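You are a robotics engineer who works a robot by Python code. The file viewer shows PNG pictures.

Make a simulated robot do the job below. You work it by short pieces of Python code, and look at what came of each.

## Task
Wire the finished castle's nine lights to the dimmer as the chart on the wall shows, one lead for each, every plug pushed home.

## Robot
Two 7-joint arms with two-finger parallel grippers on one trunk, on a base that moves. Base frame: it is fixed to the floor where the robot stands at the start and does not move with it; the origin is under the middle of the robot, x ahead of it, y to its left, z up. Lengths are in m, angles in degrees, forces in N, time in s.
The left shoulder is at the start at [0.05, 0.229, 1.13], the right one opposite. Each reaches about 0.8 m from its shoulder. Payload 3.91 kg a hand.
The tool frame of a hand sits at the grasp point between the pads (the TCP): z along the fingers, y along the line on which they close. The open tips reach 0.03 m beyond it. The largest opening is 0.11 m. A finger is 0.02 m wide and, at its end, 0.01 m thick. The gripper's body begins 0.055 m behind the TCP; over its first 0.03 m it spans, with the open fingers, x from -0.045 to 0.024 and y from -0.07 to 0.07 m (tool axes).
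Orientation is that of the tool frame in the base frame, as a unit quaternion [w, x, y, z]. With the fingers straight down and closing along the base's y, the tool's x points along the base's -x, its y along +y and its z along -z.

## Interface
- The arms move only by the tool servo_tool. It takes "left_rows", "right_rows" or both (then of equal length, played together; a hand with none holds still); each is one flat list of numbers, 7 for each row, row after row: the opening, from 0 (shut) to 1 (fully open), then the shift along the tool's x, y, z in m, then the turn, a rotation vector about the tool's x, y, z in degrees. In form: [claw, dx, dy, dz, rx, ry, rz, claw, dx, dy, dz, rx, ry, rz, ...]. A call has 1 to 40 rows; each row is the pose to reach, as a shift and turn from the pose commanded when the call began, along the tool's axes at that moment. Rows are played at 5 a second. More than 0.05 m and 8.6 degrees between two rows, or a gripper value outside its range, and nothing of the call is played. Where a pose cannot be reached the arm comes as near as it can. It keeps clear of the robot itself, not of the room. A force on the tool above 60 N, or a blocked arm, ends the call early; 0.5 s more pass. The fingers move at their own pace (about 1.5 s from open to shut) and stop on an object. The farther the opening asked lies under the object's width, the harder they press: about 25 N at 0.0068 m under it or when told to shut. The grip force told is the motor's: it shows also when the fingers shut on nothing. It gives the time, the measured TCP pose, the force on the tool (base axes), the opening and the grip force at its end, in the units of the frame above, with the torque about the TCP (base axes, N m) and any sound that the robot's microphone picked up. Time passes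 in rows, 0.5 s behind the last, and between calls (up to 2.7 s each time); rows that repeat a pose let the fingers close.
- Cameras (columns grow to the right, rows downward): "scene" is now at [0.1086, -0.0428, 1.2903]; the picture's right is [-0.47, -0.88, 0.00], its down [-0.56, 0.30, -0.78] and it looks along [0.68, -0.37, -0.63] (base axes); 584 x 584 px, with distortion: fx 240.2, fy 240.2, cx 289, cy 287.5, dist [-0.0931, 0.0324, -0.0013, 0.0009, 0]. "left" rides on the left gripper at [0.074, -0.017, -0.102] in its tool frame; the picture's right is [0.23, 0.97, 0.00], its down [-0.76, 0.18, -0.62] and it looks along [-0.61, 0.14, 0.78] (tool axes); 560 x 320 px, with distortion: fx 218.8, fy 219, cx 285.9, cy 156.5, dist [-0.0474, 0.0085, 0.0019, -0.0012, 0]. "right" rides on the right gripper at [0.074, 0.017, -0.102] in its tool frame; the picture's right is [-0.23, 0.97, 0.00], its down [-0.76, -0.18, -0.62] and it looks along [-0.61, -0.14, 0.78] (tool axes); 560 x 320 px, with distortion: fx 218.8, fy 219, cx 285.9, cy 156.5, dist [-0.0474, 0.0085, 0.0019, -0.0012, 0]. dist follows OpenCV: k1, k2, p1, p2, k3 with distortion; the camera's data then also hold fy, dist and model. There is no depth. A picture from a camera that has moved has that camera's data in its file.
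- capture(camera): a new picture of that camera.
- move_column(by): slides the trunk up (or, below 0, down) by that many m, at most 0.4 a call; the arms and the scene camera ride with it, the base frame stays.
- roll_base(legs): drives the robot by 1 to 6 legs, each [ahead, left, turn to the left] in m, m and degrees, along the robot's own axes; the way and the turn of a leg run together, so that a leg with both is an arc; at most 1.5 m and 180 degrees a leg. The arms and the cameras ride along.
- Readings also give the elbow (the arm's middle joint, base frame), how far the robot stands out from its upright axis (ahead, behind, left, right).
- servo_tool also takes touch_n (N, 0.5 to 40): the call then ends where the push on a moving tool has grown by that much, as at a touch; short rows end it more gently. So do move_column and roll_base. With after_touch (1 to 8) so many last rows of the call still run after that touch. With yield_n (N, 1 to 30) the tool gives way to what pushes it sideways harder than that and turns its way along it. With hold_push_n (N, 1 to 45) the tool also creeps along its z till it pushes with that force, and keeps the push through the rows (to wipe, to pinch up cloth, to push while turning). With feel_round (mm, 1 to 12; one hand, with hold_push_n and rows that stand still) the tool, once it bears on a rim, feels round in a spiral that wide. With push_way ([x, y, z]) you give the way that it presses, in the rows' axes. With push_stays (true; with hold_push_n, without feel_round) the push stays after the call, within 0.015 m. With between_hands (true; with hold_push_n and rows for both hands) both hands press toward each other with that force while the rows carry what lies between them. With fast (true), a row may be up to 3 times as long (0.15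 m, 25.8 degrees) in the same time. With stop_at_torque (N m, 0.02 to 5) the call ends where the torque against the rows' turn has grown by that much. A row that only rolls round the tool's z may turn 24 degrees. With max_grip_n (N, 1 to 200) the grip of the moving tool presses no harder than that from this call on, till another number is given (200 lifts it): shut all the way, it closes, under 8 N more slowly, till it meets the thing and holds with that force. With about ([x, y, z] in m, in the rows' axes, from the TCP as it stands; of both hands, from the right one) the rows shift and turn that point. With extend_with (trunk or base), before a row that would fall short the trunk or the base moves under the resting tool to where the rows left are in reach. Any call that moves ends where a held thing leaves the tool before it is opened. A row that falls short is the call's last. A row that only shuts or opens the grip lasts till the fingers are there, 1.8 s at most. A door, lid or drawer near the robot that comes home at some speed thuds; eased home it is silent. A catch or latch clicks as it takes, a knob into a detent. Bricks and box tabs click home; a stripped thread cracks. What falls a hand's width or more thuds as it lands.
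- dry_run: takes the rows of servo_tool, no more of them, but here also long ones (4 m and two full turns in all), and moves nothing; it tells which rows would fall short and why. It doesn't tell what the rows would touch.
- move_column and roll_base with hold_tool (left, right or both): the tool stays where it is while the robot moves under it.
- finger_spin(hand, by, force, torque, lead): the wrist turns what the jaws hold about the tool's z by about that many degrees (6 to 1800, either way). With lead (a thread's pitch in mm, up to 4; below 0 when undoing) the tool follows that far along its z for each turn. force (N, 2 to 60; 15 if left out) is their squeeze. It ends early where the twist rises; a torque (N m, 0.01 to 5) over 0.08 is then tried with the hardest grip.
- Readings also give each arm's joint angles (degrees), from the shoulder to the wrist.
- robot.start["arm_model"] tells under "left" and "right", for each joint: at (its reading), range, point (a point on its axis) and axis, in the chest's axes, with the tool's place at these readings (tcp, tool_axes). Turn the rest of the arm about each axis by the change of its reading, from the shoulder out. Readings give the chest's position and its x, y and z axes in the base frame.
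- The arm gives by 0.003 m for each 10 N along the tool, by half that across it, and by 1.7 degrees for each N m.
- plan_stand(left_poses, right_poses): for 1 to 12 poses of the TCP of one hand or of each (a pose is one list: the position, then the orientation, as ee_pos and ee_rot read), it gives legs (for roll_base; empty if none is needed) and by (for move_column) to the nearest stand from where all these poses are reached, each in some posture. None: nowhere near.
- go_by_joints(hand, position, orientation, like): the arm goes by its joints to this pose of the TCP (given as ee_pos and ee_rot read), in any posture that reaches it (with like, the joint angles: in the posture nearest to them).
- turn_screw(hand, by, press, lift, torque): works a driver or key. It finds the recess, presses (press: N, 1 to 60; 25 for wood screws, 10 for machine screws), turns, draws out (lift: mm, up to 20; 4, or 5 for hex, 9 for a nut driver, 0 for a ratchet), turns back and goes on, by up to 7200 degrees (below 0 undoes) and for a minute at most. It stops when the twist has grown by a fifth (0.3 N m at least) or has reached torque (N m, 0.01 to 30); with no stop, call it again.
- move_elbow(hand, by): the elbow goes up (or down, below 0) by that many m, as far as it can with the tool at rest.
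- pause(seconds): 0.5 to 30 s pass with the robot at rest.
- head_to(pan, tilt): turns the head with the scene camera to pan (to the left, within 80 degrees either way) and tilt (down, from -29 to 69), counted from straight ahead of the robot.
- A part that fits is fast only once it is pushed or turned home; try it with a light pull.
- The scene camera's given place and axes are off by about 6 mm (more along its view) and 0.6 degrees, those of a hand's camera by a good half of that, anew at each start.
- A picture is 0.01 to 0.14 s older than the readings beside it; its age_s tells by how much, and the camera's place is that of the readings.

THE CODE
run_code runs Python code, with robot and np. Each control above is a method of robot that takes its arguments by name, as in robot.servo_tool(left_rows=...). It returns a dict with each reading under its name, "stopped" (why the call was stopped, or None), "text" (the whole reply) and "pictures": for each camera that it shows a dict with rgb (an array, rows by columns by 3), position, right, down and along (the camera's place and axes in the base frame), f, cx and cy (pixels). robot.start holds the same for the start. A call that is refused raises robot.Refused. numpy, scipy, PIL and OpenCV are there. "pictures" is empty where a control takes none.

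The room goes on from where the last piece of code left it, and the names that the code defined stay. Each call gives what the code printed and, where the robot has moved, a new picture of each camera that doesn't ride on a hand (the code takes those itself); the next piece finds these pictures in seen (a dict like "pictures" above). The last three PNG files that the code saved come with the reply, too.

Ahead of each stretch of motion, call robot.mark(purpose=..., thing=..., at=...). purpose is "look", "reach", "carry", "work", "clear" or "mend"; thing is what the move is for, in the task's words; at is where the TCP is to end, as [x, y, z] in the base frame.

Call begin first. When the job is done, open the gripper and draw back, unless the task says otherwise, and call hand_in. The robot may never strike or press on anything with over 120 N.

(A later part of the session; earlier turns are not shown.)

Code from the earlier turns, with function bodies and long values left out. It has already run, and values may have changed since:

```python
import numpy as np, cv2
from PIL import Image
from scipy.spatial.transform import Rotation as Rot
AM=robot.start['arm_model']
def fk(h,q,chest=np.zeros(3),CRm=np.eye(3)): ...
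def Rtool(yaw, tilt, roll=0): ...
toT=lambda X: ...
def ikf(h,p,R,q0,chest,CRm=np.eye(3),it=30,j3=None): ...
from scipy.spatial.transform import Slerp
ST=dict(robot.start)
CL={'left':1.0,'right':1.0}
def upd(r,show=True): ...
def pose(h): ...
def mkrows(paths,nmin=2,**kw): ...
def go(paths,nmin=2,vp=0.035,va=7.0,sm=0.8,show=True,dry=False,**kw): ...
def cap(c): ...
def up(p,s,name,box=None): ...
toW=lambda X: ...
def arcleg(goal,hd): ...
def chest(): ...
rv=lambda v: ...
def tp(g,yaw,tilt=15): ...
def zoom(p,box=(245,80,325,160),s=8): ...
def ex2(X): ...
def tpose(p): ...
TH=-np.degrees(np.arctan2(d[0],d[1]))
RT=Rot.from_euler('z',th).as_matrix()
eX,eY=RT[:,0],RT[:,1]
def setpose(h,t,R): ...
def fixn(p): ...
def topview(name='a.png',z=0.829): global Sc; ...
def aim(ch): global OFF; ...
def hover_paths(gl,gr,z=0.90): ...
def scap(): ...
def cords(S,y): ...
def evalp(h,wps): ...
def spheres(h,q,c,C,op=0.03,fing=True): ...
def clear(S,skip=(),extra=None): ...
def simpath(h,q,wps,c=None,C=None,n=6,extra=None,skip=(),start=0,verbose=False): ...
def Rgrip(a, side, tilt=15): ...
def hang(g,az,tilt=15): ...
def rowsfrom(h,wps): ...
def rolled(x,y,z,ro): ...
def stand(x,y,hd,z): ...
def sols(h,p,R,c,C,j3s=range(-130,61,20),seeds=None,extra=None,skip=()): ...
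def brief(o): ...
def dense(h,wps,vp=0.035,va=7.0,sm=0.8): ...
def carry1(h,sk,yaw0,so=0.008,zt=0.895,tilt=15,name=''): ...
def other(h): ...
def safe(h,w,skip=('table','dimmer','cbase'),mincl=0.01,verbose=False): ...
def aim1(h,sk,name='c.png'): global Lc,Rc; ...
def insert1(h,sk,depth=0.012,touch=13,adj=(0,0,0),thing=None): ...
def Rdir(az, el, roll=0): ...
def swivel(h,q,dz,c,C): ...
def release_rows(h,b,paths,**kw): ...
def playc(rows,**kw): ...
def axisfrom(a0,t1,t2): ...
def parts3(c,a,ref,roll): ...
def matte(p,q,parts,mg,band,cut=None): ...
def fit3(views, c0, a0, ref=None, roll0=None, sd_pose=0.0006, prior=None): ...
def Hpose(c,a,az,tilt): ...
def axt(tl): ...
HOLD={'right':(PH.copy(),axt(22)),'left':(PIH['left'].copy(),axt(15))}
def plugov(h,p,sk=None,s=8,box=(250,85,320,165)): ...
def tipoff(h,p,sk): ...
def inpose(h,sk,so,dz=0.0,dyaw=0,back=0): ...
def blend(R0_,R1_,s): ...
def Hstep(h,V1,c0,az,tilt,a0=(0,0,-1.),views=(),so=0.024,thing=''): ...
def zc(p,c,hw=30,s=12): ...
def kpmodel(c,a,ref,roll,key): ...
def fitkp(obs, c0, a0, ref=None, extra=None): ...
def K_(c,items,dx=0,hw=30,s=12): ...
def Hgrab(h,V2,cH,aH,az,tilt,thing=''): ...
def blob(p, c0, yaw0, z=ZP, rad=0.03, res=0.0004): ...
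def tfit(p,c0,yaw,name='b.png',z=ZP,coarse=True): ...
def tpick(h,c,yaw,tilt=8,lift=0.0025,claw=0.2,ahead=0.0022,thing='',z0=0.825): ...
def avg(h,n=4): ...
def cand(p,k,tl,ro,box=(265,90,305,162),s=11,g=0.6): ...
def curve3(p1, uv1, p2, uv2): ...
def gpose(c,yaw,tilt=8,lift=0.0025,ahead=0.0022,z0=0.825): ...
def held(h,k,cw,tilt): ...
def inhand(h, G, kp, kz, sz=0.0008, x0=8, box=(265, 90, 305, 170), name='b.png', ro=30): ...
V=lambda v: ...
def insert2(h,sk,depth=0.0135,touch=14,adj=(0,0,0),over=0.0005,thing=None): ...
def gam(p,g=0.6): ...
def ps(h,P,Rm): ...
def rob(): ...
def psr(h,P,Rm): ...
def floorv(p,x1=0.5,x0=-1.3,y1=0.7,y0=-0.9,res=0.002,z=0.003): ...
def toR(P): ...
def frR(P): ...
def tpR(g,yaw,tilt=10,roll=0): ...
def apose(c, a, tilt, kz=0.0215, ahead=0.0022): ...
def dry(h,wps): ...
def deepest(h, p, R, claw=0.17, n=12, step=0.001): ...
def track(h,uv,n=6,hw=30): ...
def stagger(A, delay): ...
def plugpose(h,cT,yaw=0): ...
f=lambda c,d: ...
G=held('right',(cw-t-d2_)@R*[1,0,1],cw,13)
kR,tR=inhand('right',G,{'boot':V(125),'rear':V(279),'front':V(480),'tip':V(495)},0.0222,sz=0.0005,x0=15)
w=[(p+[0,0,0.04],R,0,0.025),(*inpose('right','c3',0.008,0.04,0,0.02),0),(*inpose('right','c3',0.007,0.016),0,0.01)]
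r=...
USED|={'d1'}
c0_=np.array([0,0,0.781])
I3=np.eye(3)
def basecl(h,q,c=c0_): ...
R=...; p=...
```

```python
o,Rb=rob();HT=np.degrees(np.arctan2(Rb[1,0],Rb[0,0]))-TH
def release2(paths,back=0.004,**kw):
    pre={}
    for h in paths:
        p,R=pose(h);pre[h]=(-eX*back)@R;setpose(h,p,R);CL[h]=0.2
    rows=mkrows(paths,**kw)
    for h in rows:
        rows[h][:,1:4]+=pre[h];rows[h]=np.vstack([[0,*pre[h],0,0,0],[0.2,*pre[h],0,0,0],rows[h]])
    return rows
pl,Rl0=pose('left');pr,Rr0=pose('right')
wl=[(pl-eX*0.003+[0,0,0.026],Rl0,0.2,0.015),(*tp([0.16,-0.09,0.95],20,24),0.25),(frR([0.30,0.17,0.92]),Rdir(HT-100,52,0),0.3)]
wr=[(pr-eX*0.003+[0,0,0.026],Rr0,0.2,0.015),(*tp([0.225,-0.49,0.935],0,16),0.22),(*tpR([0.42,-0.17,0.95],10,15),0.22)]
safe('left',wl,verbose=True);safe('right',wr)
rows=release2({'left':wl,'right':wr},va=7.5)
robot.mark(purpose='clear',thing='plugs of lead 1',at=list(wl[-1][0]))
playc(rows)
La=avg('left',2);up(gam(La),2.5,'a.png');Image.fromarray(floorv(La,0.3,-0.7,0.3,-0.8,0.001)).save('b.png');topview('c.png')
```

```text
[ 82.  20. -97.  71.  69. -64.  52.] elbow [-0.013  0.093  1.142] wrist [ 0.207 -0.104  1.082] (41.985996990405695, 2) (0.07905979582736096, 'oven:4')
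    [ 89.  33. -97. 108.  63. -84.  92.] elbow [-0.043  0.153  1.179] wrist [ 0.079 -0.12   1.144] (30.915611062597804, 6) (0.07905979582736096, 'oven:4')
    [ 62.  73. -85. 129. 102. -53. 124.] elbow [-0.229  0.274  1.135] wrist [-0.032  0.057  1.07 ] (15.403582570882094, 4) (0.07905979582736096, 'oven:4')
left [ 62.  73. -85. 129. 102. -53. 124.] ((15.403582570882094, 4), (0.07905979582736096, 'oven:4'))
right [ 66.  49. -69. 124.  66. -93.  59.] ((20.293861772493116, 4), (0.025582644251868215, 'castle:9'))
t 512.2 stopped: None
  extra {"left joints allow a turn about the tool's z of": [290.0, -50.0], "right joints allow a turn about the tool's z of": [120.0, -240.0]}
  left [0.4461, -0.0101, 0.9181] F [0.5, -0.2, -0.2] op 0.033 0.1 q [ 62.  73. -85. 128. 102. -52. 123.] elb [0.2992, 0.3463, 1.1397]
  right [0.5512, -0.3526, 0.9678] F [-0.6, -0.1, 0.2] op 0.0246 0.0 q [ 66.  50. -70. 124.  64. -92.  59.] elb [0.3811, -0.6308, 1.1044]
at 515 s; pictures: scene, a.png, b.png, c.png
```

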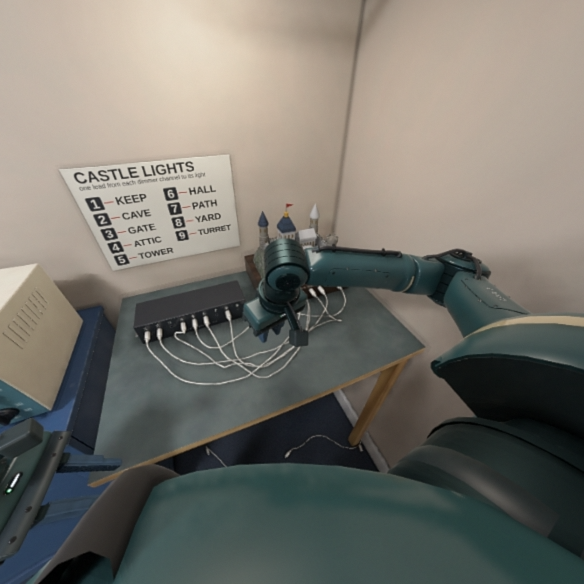

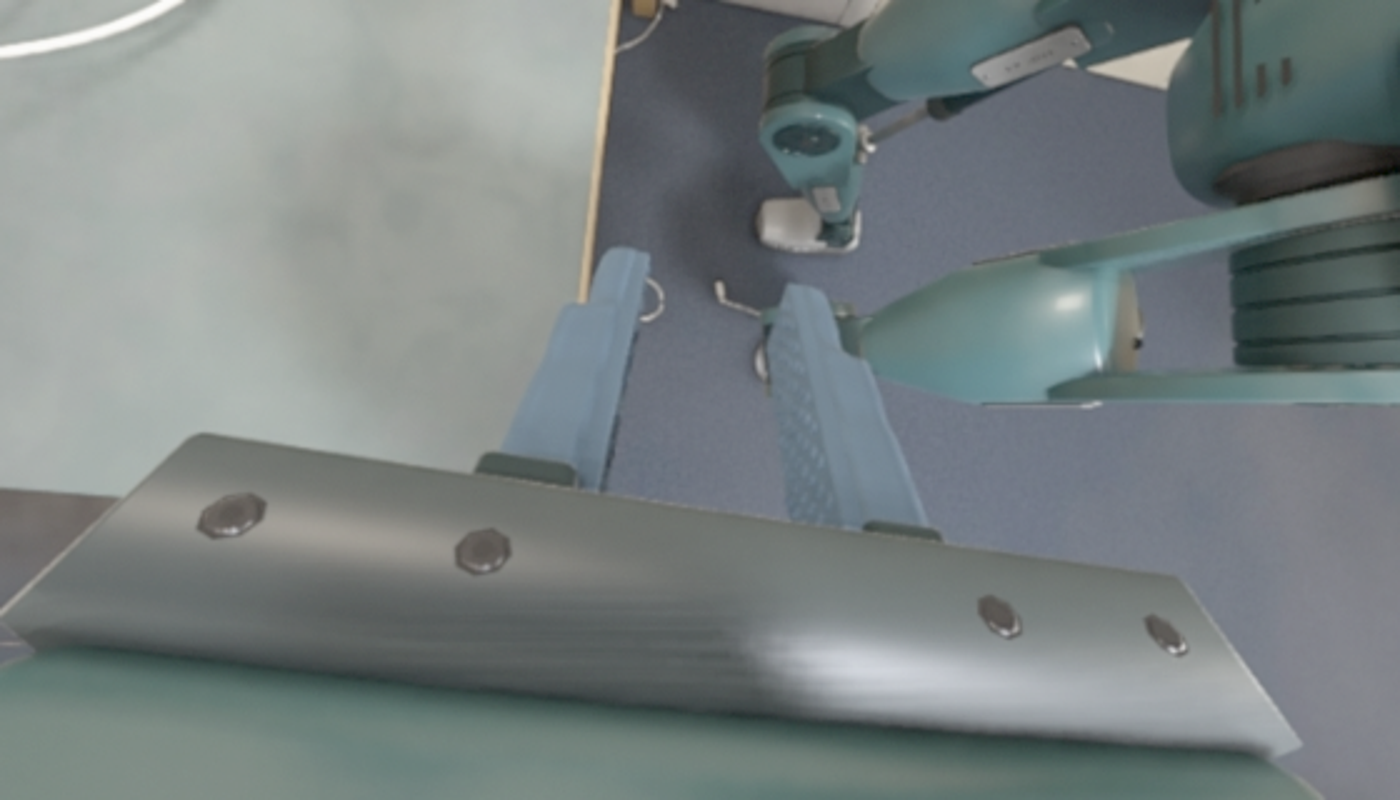

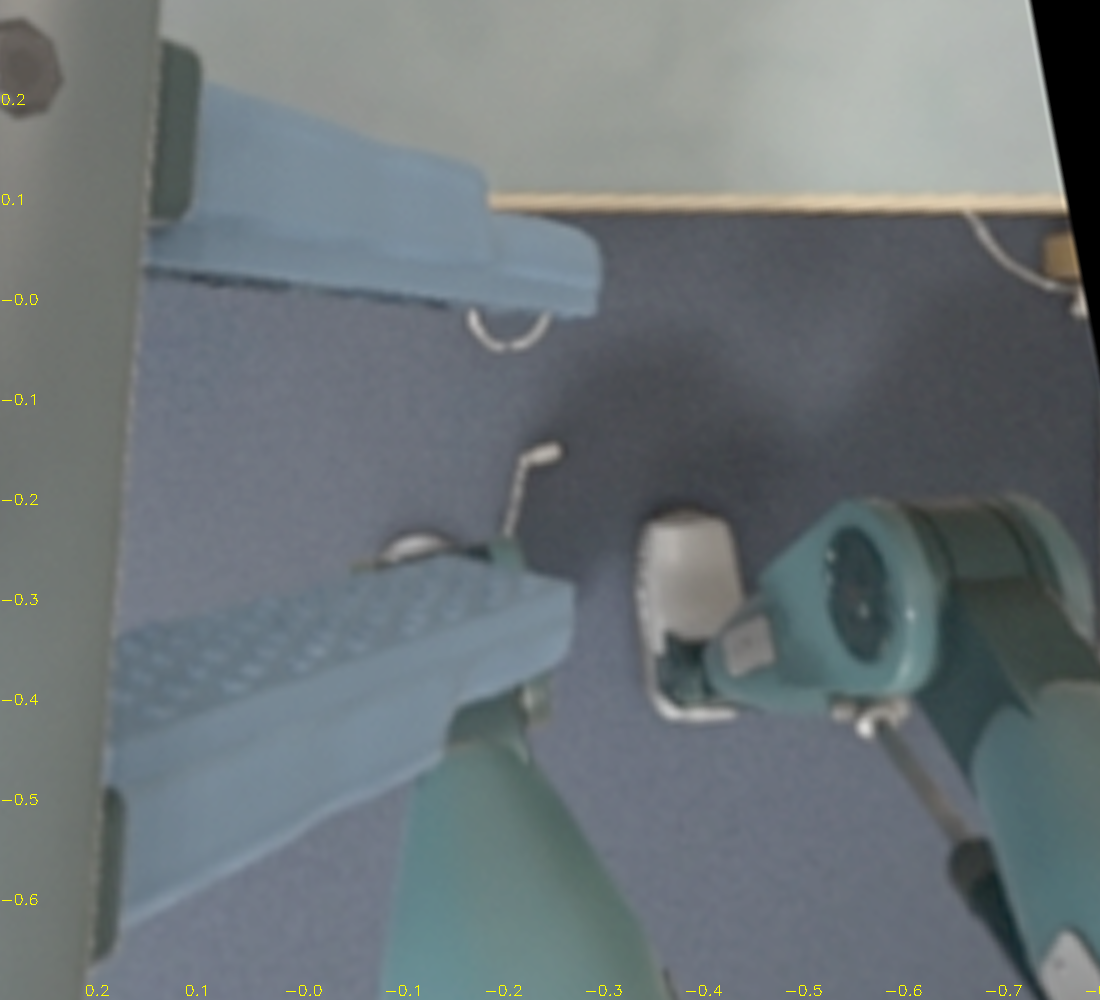

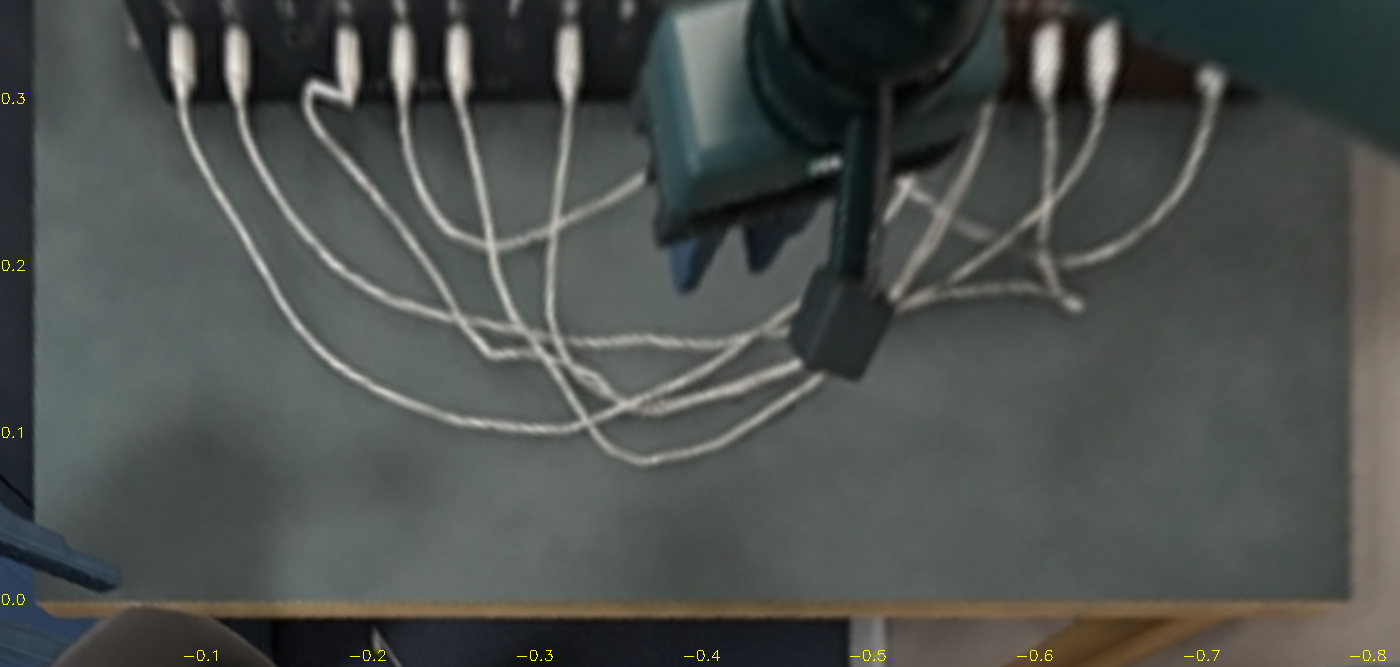

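```python
def simfull(h,q,wps,c,C,n=8,skip=('floor',),show=True):
    # like simpath, with the base cylinder and the wrist's largest step
    rg=np.array(AM[h]['range']);q=np.array(q,float);out=[]
    for w in wps:
        t0,R0_,_,_=fk(h,q,c,C);sl=Slerp([0,1],Rot.from_matrix([R0_,w[1]]));mm=(99,0);cl=(9,'');bc=(9,0);st=0
        for s in np.linspace(0,1,n+1)[1:]:
            q1,e,pts=ikf(h,t0+(w[0]-t0)*s,sl(s).as_matrix(),q,c,C,it=15);st=max(st,np.abs(q1-q).max());q=q1
            m=np.minimum(q-rg[:,0],rg[:,1]-q)
            if e>2e-3: m[:]=-50
            if m.min()<mm[0]: mm=(round(float(m.min())),int(m.argmin()+1))
            S_=spheres(h,q,c,C);cc=clear(S_,skip)
            if cc[0]<cl[0]: cl=(round(cc[0],3),cc[1])
            r_=np.hypot(S_[:,0]-c[0],S_[:,1]-c[1])-0.295;z_=S_[:,2]-0.447;d=np.where((r_>0)&(z_>0),np.hypot(r_,z_),np.maximum(r_,z_))-S_[:,3]
            if d.min()<bc[0]: bc=(round(float(d.min()),3),int(d.argmin()))
        if show: print('   ',q.round(),'margin',mm,'room',cl,'base',bc,'step',round(st))
    return q
def tps(c,C,g,yaw,tilt=10,roll=0):
    R=C@Rtool(yaw,tilt,roll);return np.array([c[0],c[1],0])+C@np.array(g,float)-R[:,2]*0.0225,R
for H,gx,gy in ((35,0.08,-0.42),(25,0.12,-0.41)):
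    ax=np.array([-0.153,-0.24])-(rv([0,0,np.radians(H)])@[gx,gy,0])[:2];yw=-72-H;print('H',H,ax,yw)
    cU,C_=stand(*ax,H,1.184);cD=cU-[0,0,0.405]
    q_=simfull('right',ST['right_joint angles'],[tps(cU,C_,[0.27,-0.30,0.78],-25,10),tps(cU,C_,[gx,gy,0.52],yw,8)],cU,C_)
    q_=simfull('right',q_,[tps(cD,C_,[gx,gy,0.115],yw,8),tps(cD,C_,[gx,gy,0.05],yw,8),tps(cD,C_,[gx,gy,0.0058],yw,8)],cD,C_)
```

```text
H 35 [-0.4594  0.0582] -107
    [ 36.  77. -81. 134.  38. -69.  94.] margin (8, 4) room (0.037, 'table:14') base (0.343, 17) step 5
    [  0.  60. -83.  83.  15. -32. 180.] margin (-8, 7) room (0.055, 'table:11') base (0.135, 14) step 12
    [  0.  60. -83.  83.  15. -32. 180.] margin (-8, 7) room (0.109, 'table:2') base (0.031, 8) step 0
    [  2.  47. -85.  61.  18. -23. 176.] margin (-7, 7) room (0.115, 'table:2') base (0.031, 8) step 3
    [  4.  36. -91.  40.  27. -13. 170.] margin (-4, 7) room (0.164, 'legL:11') base (0.031, 8) step 3
H 25 [-0.435   0.0809] -97
    [ 36.  77. -81. 134.  38. -69.  94.] margin (8, 4) room (0.026, 'table:14') base (0.343, 17) step 5
    [  5.  59. -83.  83.  19. -34. 166.] margin (6, 7) room (0.048, 'table:11') base (0.136, 14) step 10
    [  5.  59. -83.  83.  19. -34. 166.] margin (6, 7) room (0.139, 'table:2') base (0.025, 8) step 0
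    [  6.  46. -85.  61.  23. -25. 162.] margin (7, 7) room (0.144, 'table:2') base (0.025, 8) step 3
    [  8.  34. -90.  40.  33. -16. 155.] margin (11, 7) room (0.164, 'legL:11') base (0.025, 8) step 3
at 515 s; pictures: none, as the robot has not moved
```

```python
def drive(x,y,H):
    leg=arcleg(toW([x,y,0]),H+TH);r=upd(robot.roll_base(legs=[leg]));o,Rb=rob()
    print('leg',np.round(leg,3),'now',toT(o)[:2].round(3),round(np.degrees(np.arctan2(Rb[1,0],Rb[0,0]))-TH,1),r.get('heard'));return r
robot.mark(purpose='mend',thing='fallen lead on the floor',at=list(toW([-0.153,-0.24,0.028])))
drive(-0.44,0.079,25)
c,C=chest();o,Rb=rob();gF=toR(toW([-0.153,-0.24,0]));print(gF)
wr=[(*tps(c,C,[0.33,-0.25,0.89],-8,10),0.22),(*tps(c,C,[0.20,-0.36,0.70],-40,8),0.22),(*tps(c,C,[gF[0],gF[1],0.52],-90,8),0.22)]
q_=simfull('right',ST['right_joint angles'],wr,c,C)
rows=go({'right':wr},dry=True,va=7.5,vp=0.04)
```

```text
t 518.8 stopped: None
  left [0.2974, 0.4278, 0.9176] F [-1.2, 0.3, 0.8] op 0.033 0.1 q [ 62.  73. -85. 128. 102. -52. 123.] elb [0.0432, 0.7115, 1.1345]
  right [0.5094, 0.1393, 0.9691] F [-0.5, -0.2, 0.0] op 0.0246 0.0 q [ 66.  50. -70. 124.  64. -92.  59.] elb [0.443, -0.1804, 1.1051]
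leg [-0.025  0.358 19.358] now [-0.439  0.081] 25.1 None
[ 0.1228 -0.4123  0.    ]
    [ 54.  69. -72. 137.  60. -85.  75.] margin (7, 4) room (0.066, 'table:14') base (0.451, 17) step 3
    [ 24.  80. -89. 124.  24. -51. 112.] margin (6, 4) room (0.045, 'table:14') base (0.27, 17) step 6
    [  6.  59. -85.  82.  17. -33. 161.] margin (11, 7) room (0.069, 'table:11') base (0.14, 14) step 8
DRY 18 every row is in reach
at 519 s; pictures: scene
```

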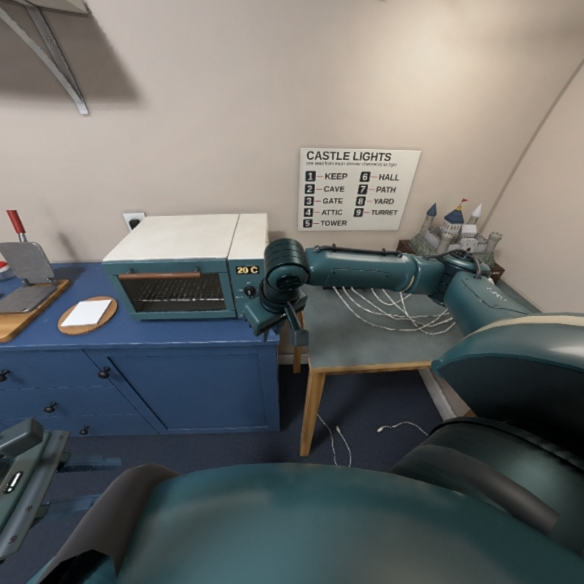

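```python
robot.mark(purpose='reach',thing='plug of a fallen lead on the floor',at=list(toW([-0.153,-0.24,0.028])))
playc(rows)
Ra=avg('right',2);La=avg('left',2);up(gam(Ra),2.5,'a.png')
Image.fromarray(np.hstack([floorv(Ra,0.35,-0.75,0.1,-0.7,0.0012),floorv(La,0.35,-0.75,0.1,-0.7,0.0012)])).save('b.png');print(ST['stands out'])
```

```text
t 524.4 stopped: None
  extra {"right joints allow a turn about the tool's z of": [110.0, -360.0]}
  left [0.2973, 0.428, 0.9175] F [-0.1, -0.1, 0.0] op 0.033 0.1 q [ 62.  73. -85. 128. 102. -52. 123.] elb [0.0385, 0.7118, 1.1384]
  right [0.3119, -0.1761, 0.5414] F [0.0, 0.0, -0.1] op 0.0246 0.0 q [  3.  58. -81.  81.  18. -33. 158.] elb [0.2742, -0.2609, 1.0049]
[0.374, 0.295, 0.582, 0.542]
at 526 s; pictures: scene, a.png, b.png
```

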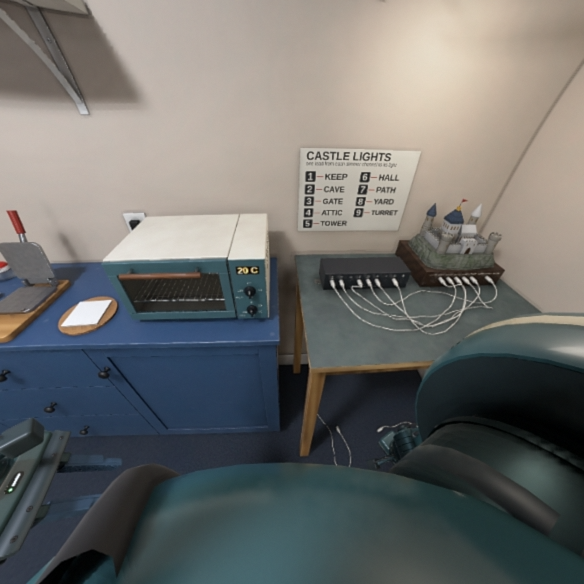

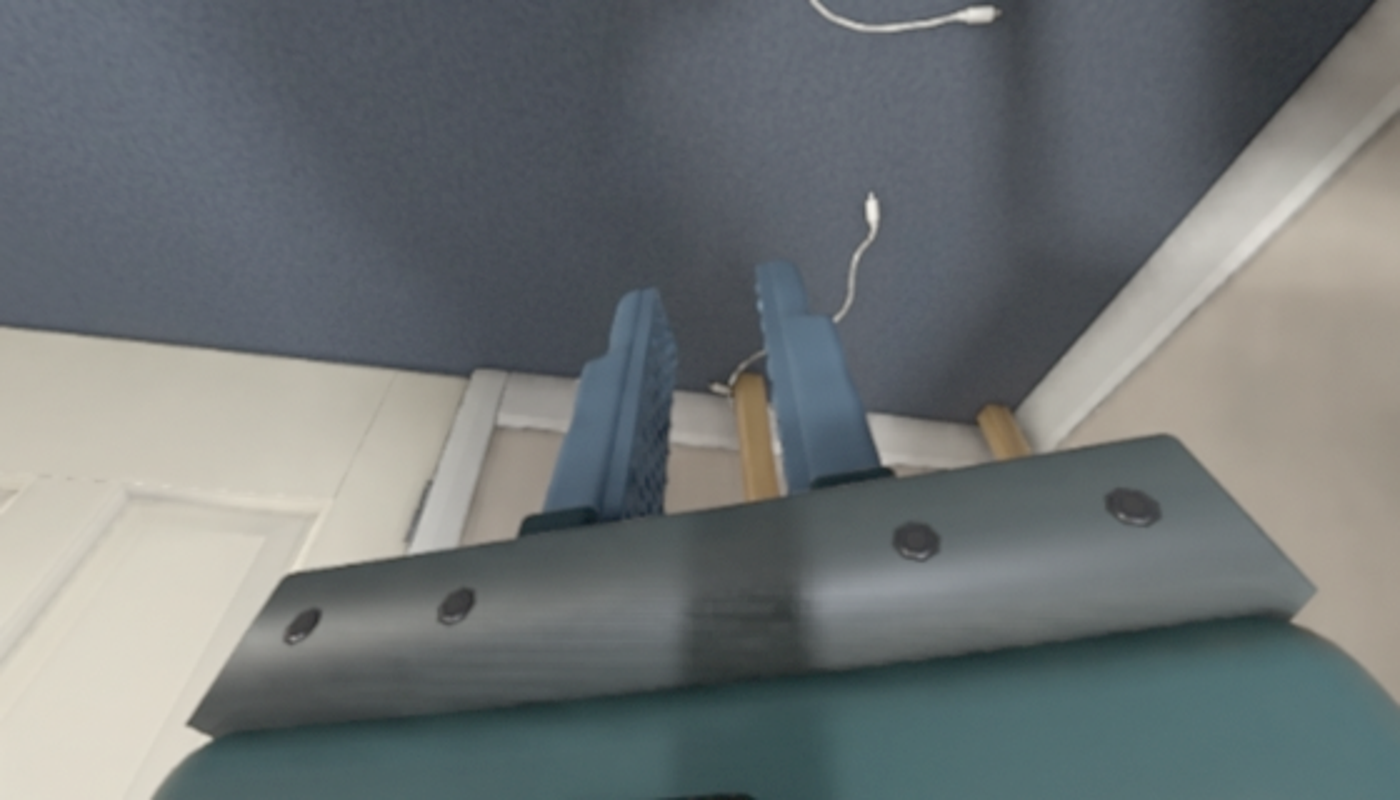

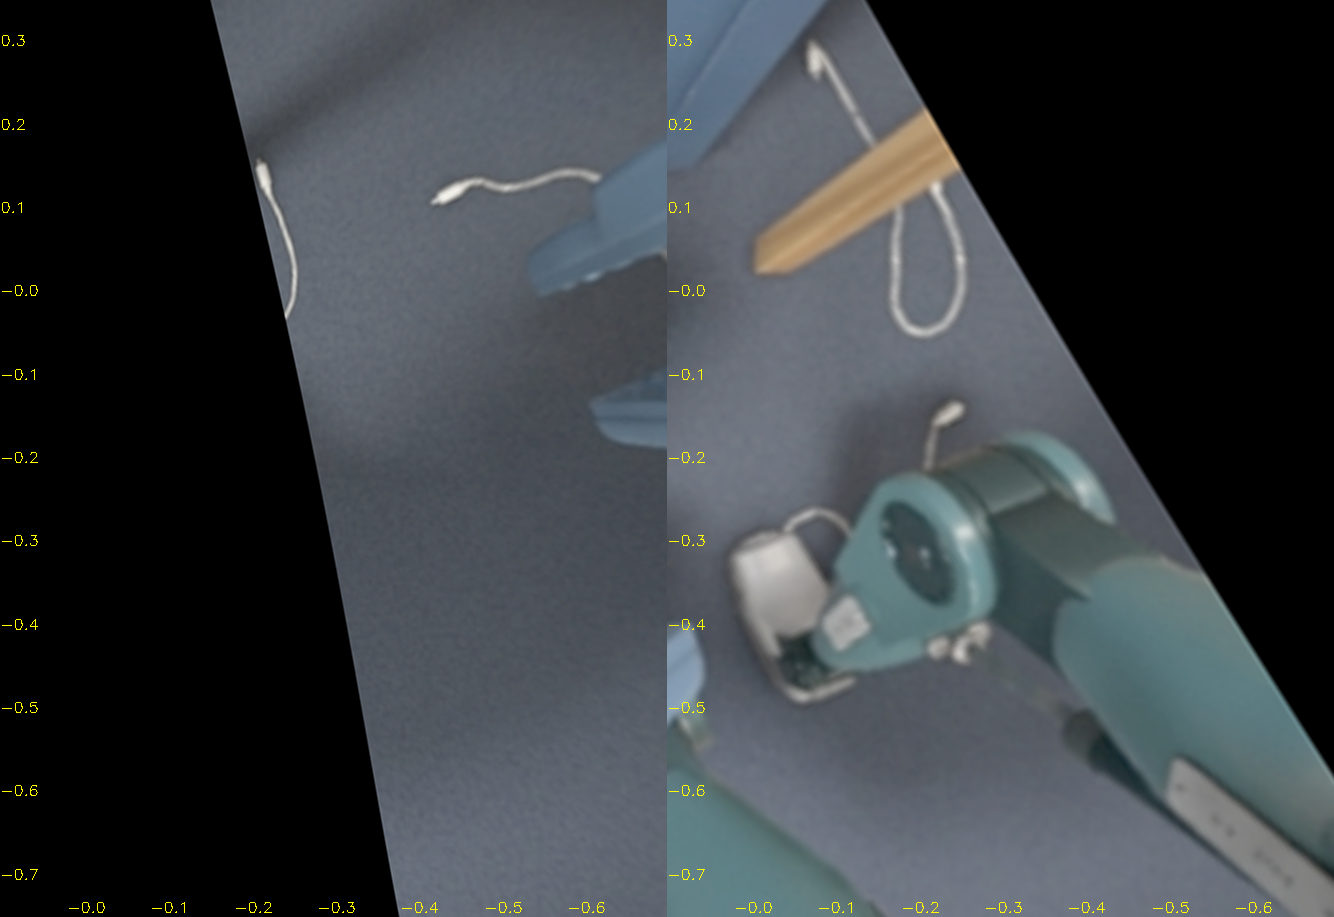

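```python
r=upd(robot.move_column(by=-0.4));print(ST['chest position'],ST['trunk travel left (down, up)'],ST['stands out'])
Rc=cap('right');up(gam(Rc,0.8),2.5,'a.png')
cF,yF=tfit(Rc,[-0.145,-0.238],-60,z=0.0053);print(toR(toW(cF)))
```

```text
t 534.1 stopped: None
  left [0.2979, 0.4281, 0.5184] F [-0.5, 0.3, -0.6] op 0.033 0.1 q [ 63.  73. -86. 128. 102. -52. 123.] elb [0.0443, 0.7119, 0.7362]
  right [0.3119, -0.1773, 0.1419] F [0.1, -0.3, 0.1] op 0.0246 0.0 q [  3.  58. -80.  82.  18. -33. 158.] elb [0.2729, -0.2637, 0.6096]
[0.0641, 0.1719, 0.786] [-0.006, 0.497] [0.374, 0.295, 0.582, 0.544]
plug [-0.1444 -0.2389  0.0053] yaw -43.1 err 0.167 coarse [-0.1437 -0.2394] -43
[ 0.1311 -0.4153  0.0053]
at 535 s; pictures: scene, a.png, b.png
```

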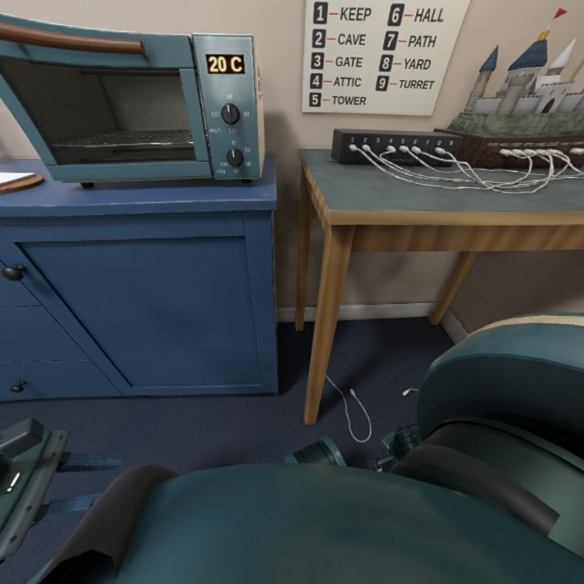

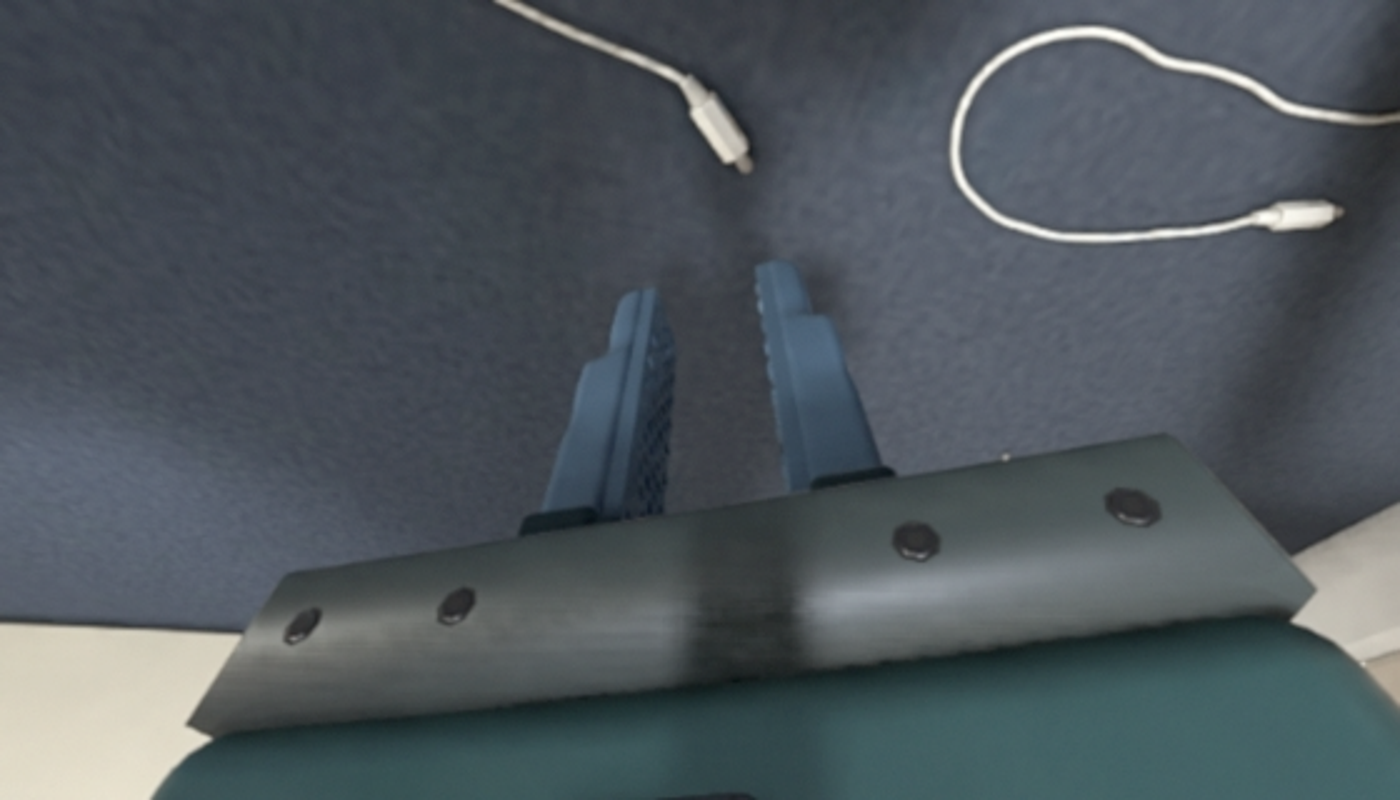

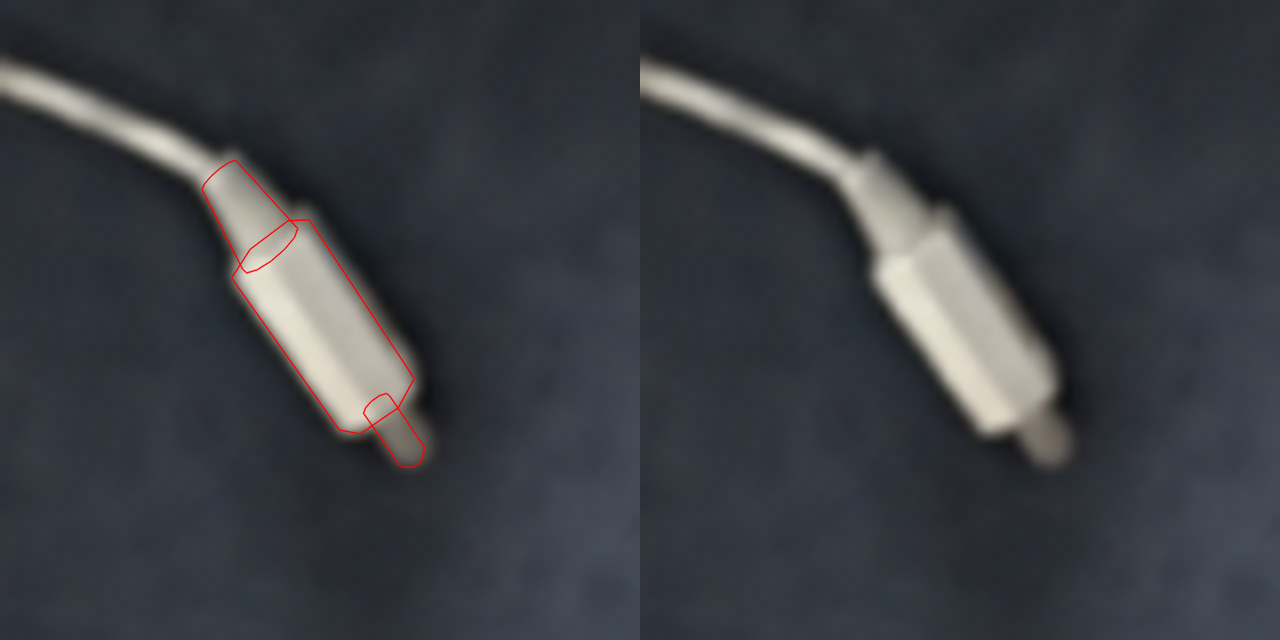

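```python
c,C=chest();V1=Rc
p1,R1_,k,cw=gpose(cF,yF,10,lift=0.001,z0=0.0)
w=[(p1+[0,0,0.04],R1_,0.2,0.02)]
simfull('right',ST['right_joint angles'],w+[(p1,R1_)],c,C)
print(dry('right',w+[(p1,R1_,0.2)]))
for gy,yw,tl,ro in ((-0.46,-85,12,0),(-0.48,-85,12,0),(-0.50,-85,12,0),(-0.52,-85,15,0),(-0.46,30,3,-8),(-0.48,30,3,-8),(-0.50,30,3,-8)):
    a_=tps(c,C,[0.06,gy,0.06],yw,tl,ro);b_=tps(c,C,[0.06,gy,0.0058],yw,tl,ro);print(gy,yw,(b_[1][:,2]@C).round(2),dry('right',[(*a_,0.2),(*b_,0.2)])[:170])
robot.mark(purpose='reach',thing='plug of a fallen lead on the floor',at=list(p1))
go({'right':w})
Rc=cap('right');cF2,yF2=tfit(Rc,cF,yF,z=0.0053)
cS,aS,ro,offs=fit3([(V1,fixn(V1),1),(Rc,fixn(Rc),1)],toW(cF2),RT@[np.cos(np.radians(yF2)),np.sin(np.radians(yF2)),0])
```

```text
[  5.  43. -86.  57.  10. -23. 145.] margin (16, 7) room (0.148, 'table:2') base (0.004, 8) step 4
    [  6.  31. -89.  35.  14. -13. 143.] margin (27, 7) room (0.157, 'legL:11') base (0.004, 8) step 4
every row is in reach
-0.46 -85 [ 0.02 -0.21 -0.98] every row is in reach
-0.48 -85 [ 0.02 -0.21 -0.98] every row is in reach
-0.5 -85 [ 0.02 -0.21 -0.98] right hand would fall short: row 2 (row 2: the arm is stretched; short by 0.008 m and 0.0 degrees; no clear posture reaches the last pose from here; with extend_with the 
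-0.52 -85 [ 0.02 -0.26 -0.97] right hand would fall short: row 2 (row 2: the arm is stretched; short by 0.015 m and 0.0 degrees; no clear posture reaches the last pose from here; with extend_with the 
-0.46 30 [ 0.11 -0.09 -0.99] every row is in reach
-0.48 30 [ 0.11 -0.09 -0.99] right hand would fall short: row 2 (row 2: the arm is stretched; short by 0.005 m and 0.0 degrees; no clear posture reaches the last pose from here; with extend_with the 
-0.5 30 [ 0.11 -0.09 -0.99] right hand would fall short: row 2 (row 2: the arm is stretched; short by 0.013 m and 0.0 degrees; no clear posture reaches the last pose from here; with extend_with the 
t 541.1 stopped: None
  extra {"right joints allow a turn about the tool's z of": [100.0, -360.0]}
  left [0.2979, 0.4279, 0.5176] F [0.0, 0.1, 0.0] op 0.033 0.1 q [ 63.  73. -86. 128. 102. -52. 123.] elb [0.0443, 0.7119, 0.7362]
  right [0.3161, -0.1711, 0.066] F [-0.1, -0.4, -0.8] op 0.0219 0.1 q [  3.  43. -81.  56.  12. -23. 140.] elb [0.2604, -0.2076, 0.5458]
plug [-0.1419 -0.2386  0.0053] yaw -36.2 err 0.169 coarse [-0.1406 -0.2394] -36
fit [-0.1433 -0.238   0.0065] axis [ 0.797 -0.589  0.131] roll 44 cost 13.6 offs [[-1.0, 0.1, 0.1], [1.0, -0.1, -0.1]]
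at 542 s; pictures: scene, b.png, c.png
```

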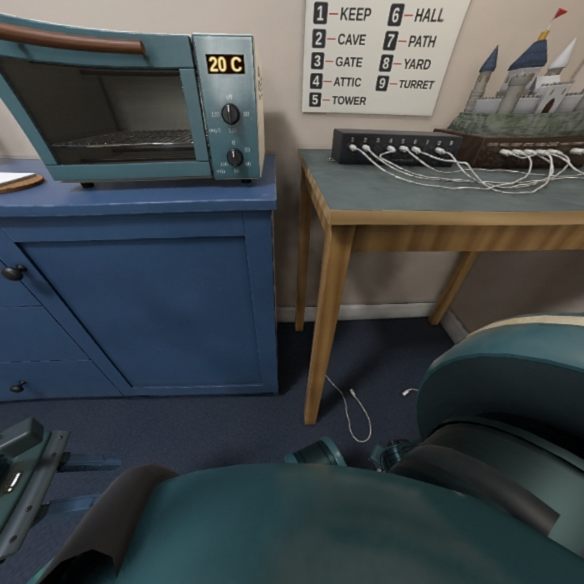

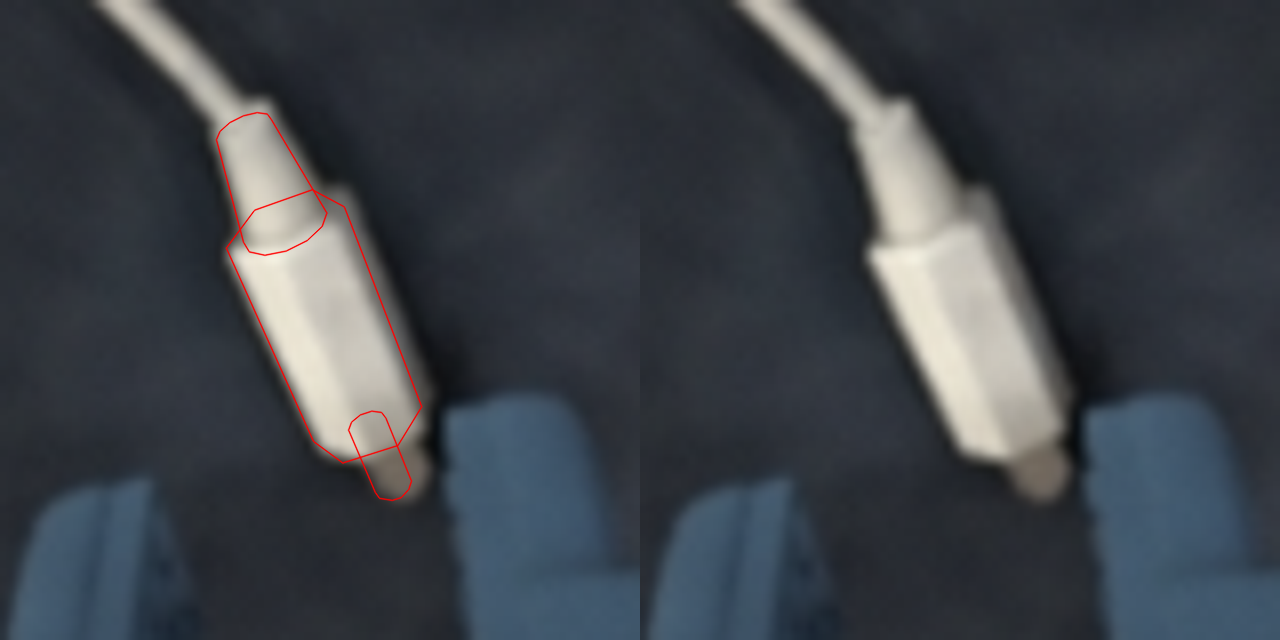

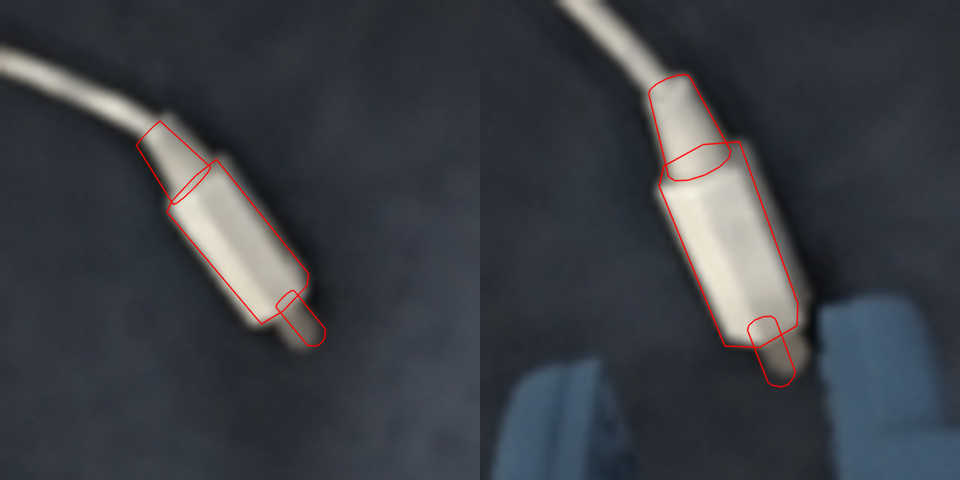

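```python
Rc=cap('right');cF3,yF3=tfit(Rc,cF2,yF2+3,z=0.0055)
aF=np.array([np.cos(np.radians(yF3)),np.sin(np.radians(yF3)),0]);nF=np.array([-aF[1],aF[0],0])
setpose('right',*tpose(Rc))
G=tpick('right',cF3+nF*0.001-aF*0.0005,yF3+2,tilt=12,lift=0.0015,claw=0.2,z0=0.0003,thing='plug of a fallen lead on the floor')
```

```text
plug [-0.1415 -0.2371  0.0055] yaw -32.9 err 0.179 coarse [-0.1401 -0.2378] -33
t 546.8 stopped: None
  extra {'left_mean force': [-0.26, 0.18, 0.23], 'right_mean force': [-1.95, 1.04, 13.79], "right joints allow a turn about the tool's z of": [100.0, -360.0]}
  left [0.2977, 0.428, 0.5172] F [-0.3, 0.5, -0.3] op 0.033 0.0 q [ 63.  73. -86. 128. 102. -52. 123.] elb [0.0443, 0.7119, 0.7362]
  right [0.3149, -0.1707, 0.031] F [-2.4, 0.2, 13.6] op 0.011 25.1 q [  3.  32. -80.  38.  -1. -15. 137.] elb [0.244, -0.1676, 0.5128]
rows 6 in hand planned [-0.0022  0.      0.023 ] kin [-0.0018  0.002   0.0261]
at 547 s; pictures: scene, b.png, c.png, a.png
```

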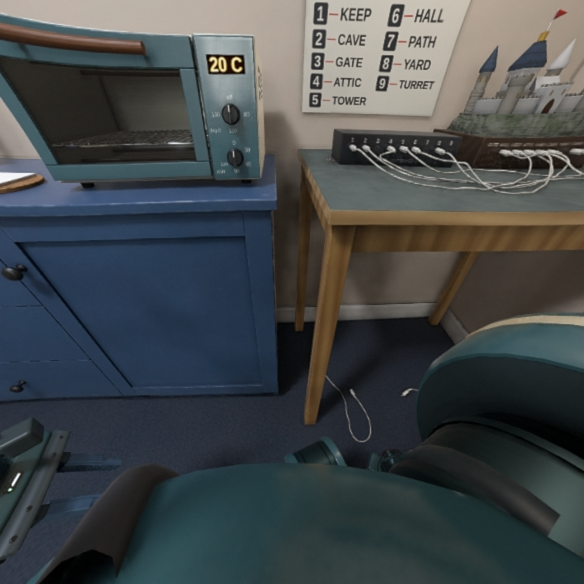

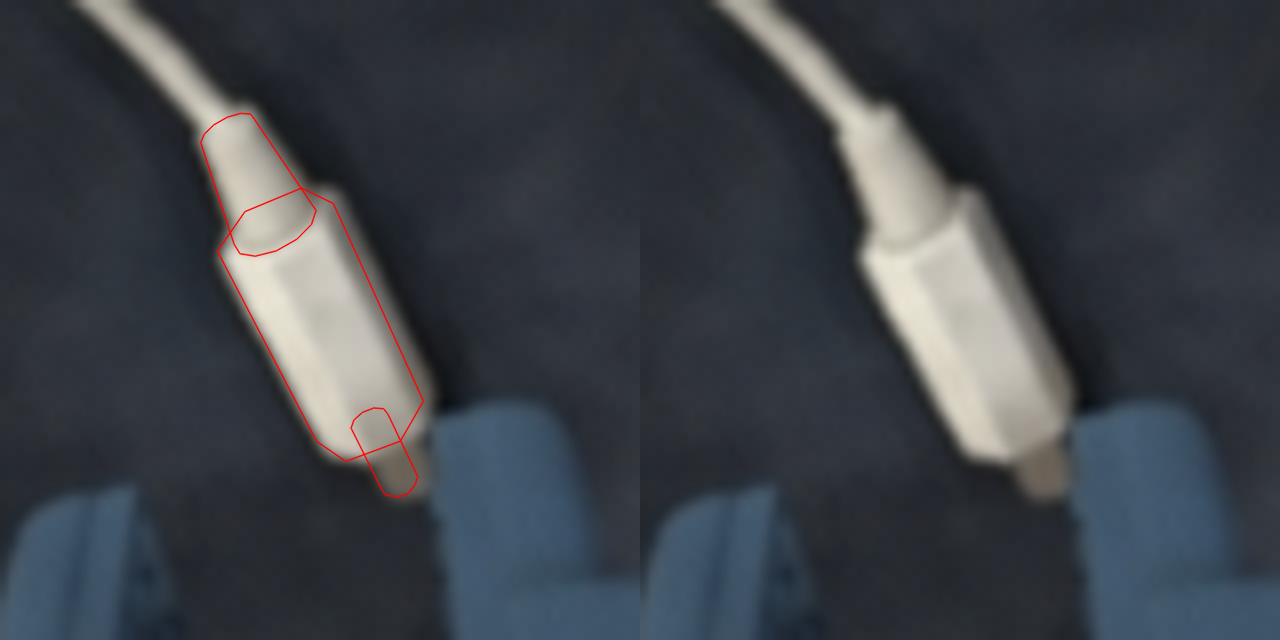

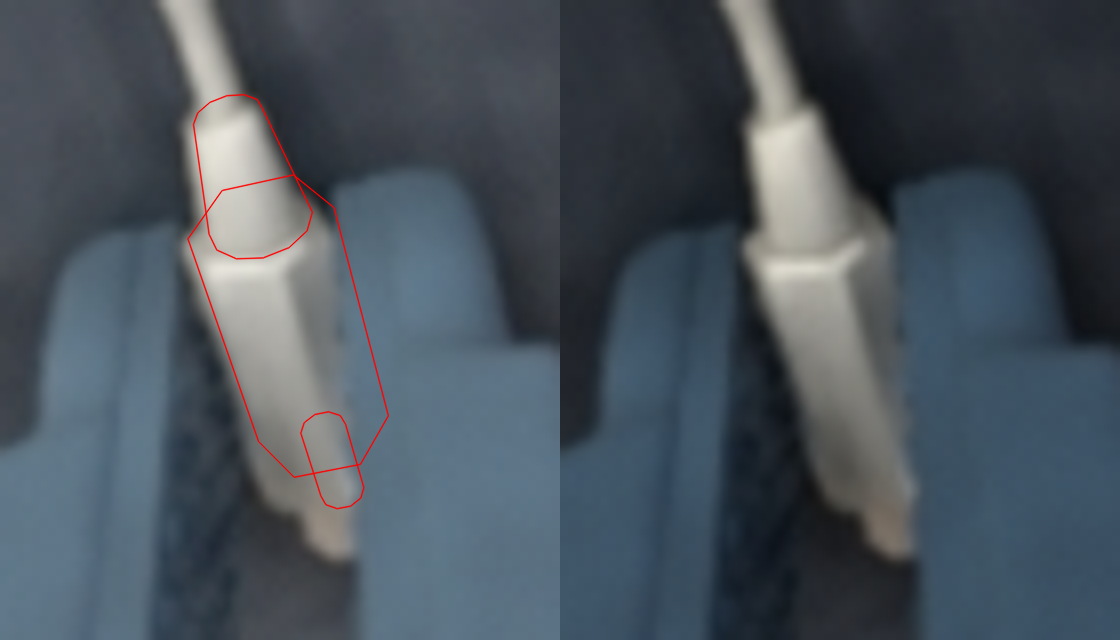

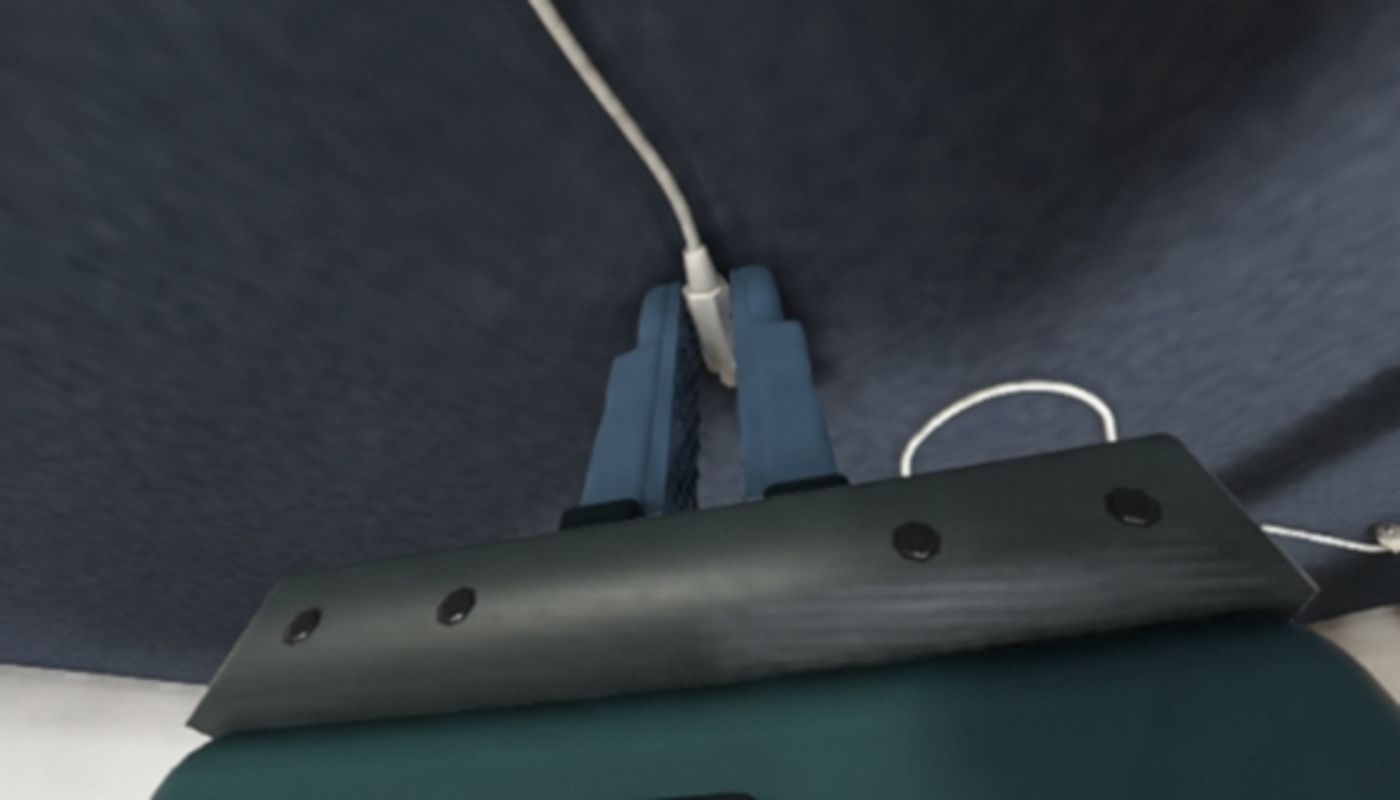

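```python
p,R=pose('right');setpose('right',p-[0,0,0.004],R);c,C=chest()
wr=[(p+[0,0,0.03],R,0,0.02),(*tps(c,C,[0.10,-0.53,0.20],-55,15),0)]
q_=simfull('right',ST['right_joint angles'],wr,c,C)
cU=c+[0,0,0.4]
w2=[(*tps(cU,C,[0.21,-0.38,0.86],-25,22),0),(*tps(cU,C,[0.345,-0.19,1.15],10,42),0),(*tps(cU,C,[0.42,0.0,1.40],35,58),0)]
simfull('right',q_,w2,cU,C)
robot.mark(purpose='carry',thing='fallen lead, lifted off the floor',at=list(wr[-1][0]+[0,0,0.4]))
r=go({'right':wr})
r=upd(robot.move_column(by=0.4));print(ST['chest position'],r.get('heard'))
Rc=avg('right',2);La=cap('left');up(gam(La),2.5,'a.png');Image.fromarray(np.hstack([plugov('right',Rc),zoom(Rc,(250,85,320,165))])).save('b.png')
```

```text
[  2.  41. -80.  54.   0. -23. 137.] margin (35, 7) room (0.161, 'legL:11') base (0.001, 8) step 3
    [-11.  78. -73.  90. -10. -25. 151.] margin (21, 7) room (0.108, 'table:2') base (0.014, 8) step 7
    [ -4. 113. -59. 150.   9. -49. 118.] margin (-6, 4) room (0.083, 'table:17') base (0.279, 17) step 10
    [ 16. 154.  14. 150. 109. -24.  65.] margin (-20, 4) room (0.103, 'table:14') base (0.458, 17) step 19
    [ -7. 156.  55. 102. 134. -41.  31.] margin (-9, 2) room (0.218, 'oven:14') base (0.732, 17) step 7
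t 550.2 stopped: None
  extra {"right joints allow a turn about the tool's z of": [160.0, -350.0]}
  left [0.2979, 0.4278, 0.5176] F [0.0, -0.1, 0.4] op 0.033 0.0 q [ 63.  73. -86. 128. 102. -52. 123.] elb [0.042, 0.7117, 0.7373]
  right [0.3194, -0.296, 0.2249] F [0.2, 0.7, -0.2] op 0.0109 25.0 q [-10.  78. -74.  91. -11. -25. 152.] elb [0.2687, -0.3143, 0.7025]
t 556.2 stopped: None
  left [0.2976, 0.429, 0.9161] F [0.0, 0.5, 0.4] op 0.033 0.0 q [ 62.  73. -86. 128. 102. -52. 123.] elb [0.0381, 0.7129, 1.1362]
  right [0.3188, -0.2946, 0.6249] F [-0.8, 0.1, -0.5] op 0.0109 25.6 q [ -8.  78. -77.  91. -11. -25. 153.] elb [0.2721, -0.3141, 1.104]
[0.063, 0.1718, 1.1868] None
at 557 s; pictures: scene, a.png, b.png
```

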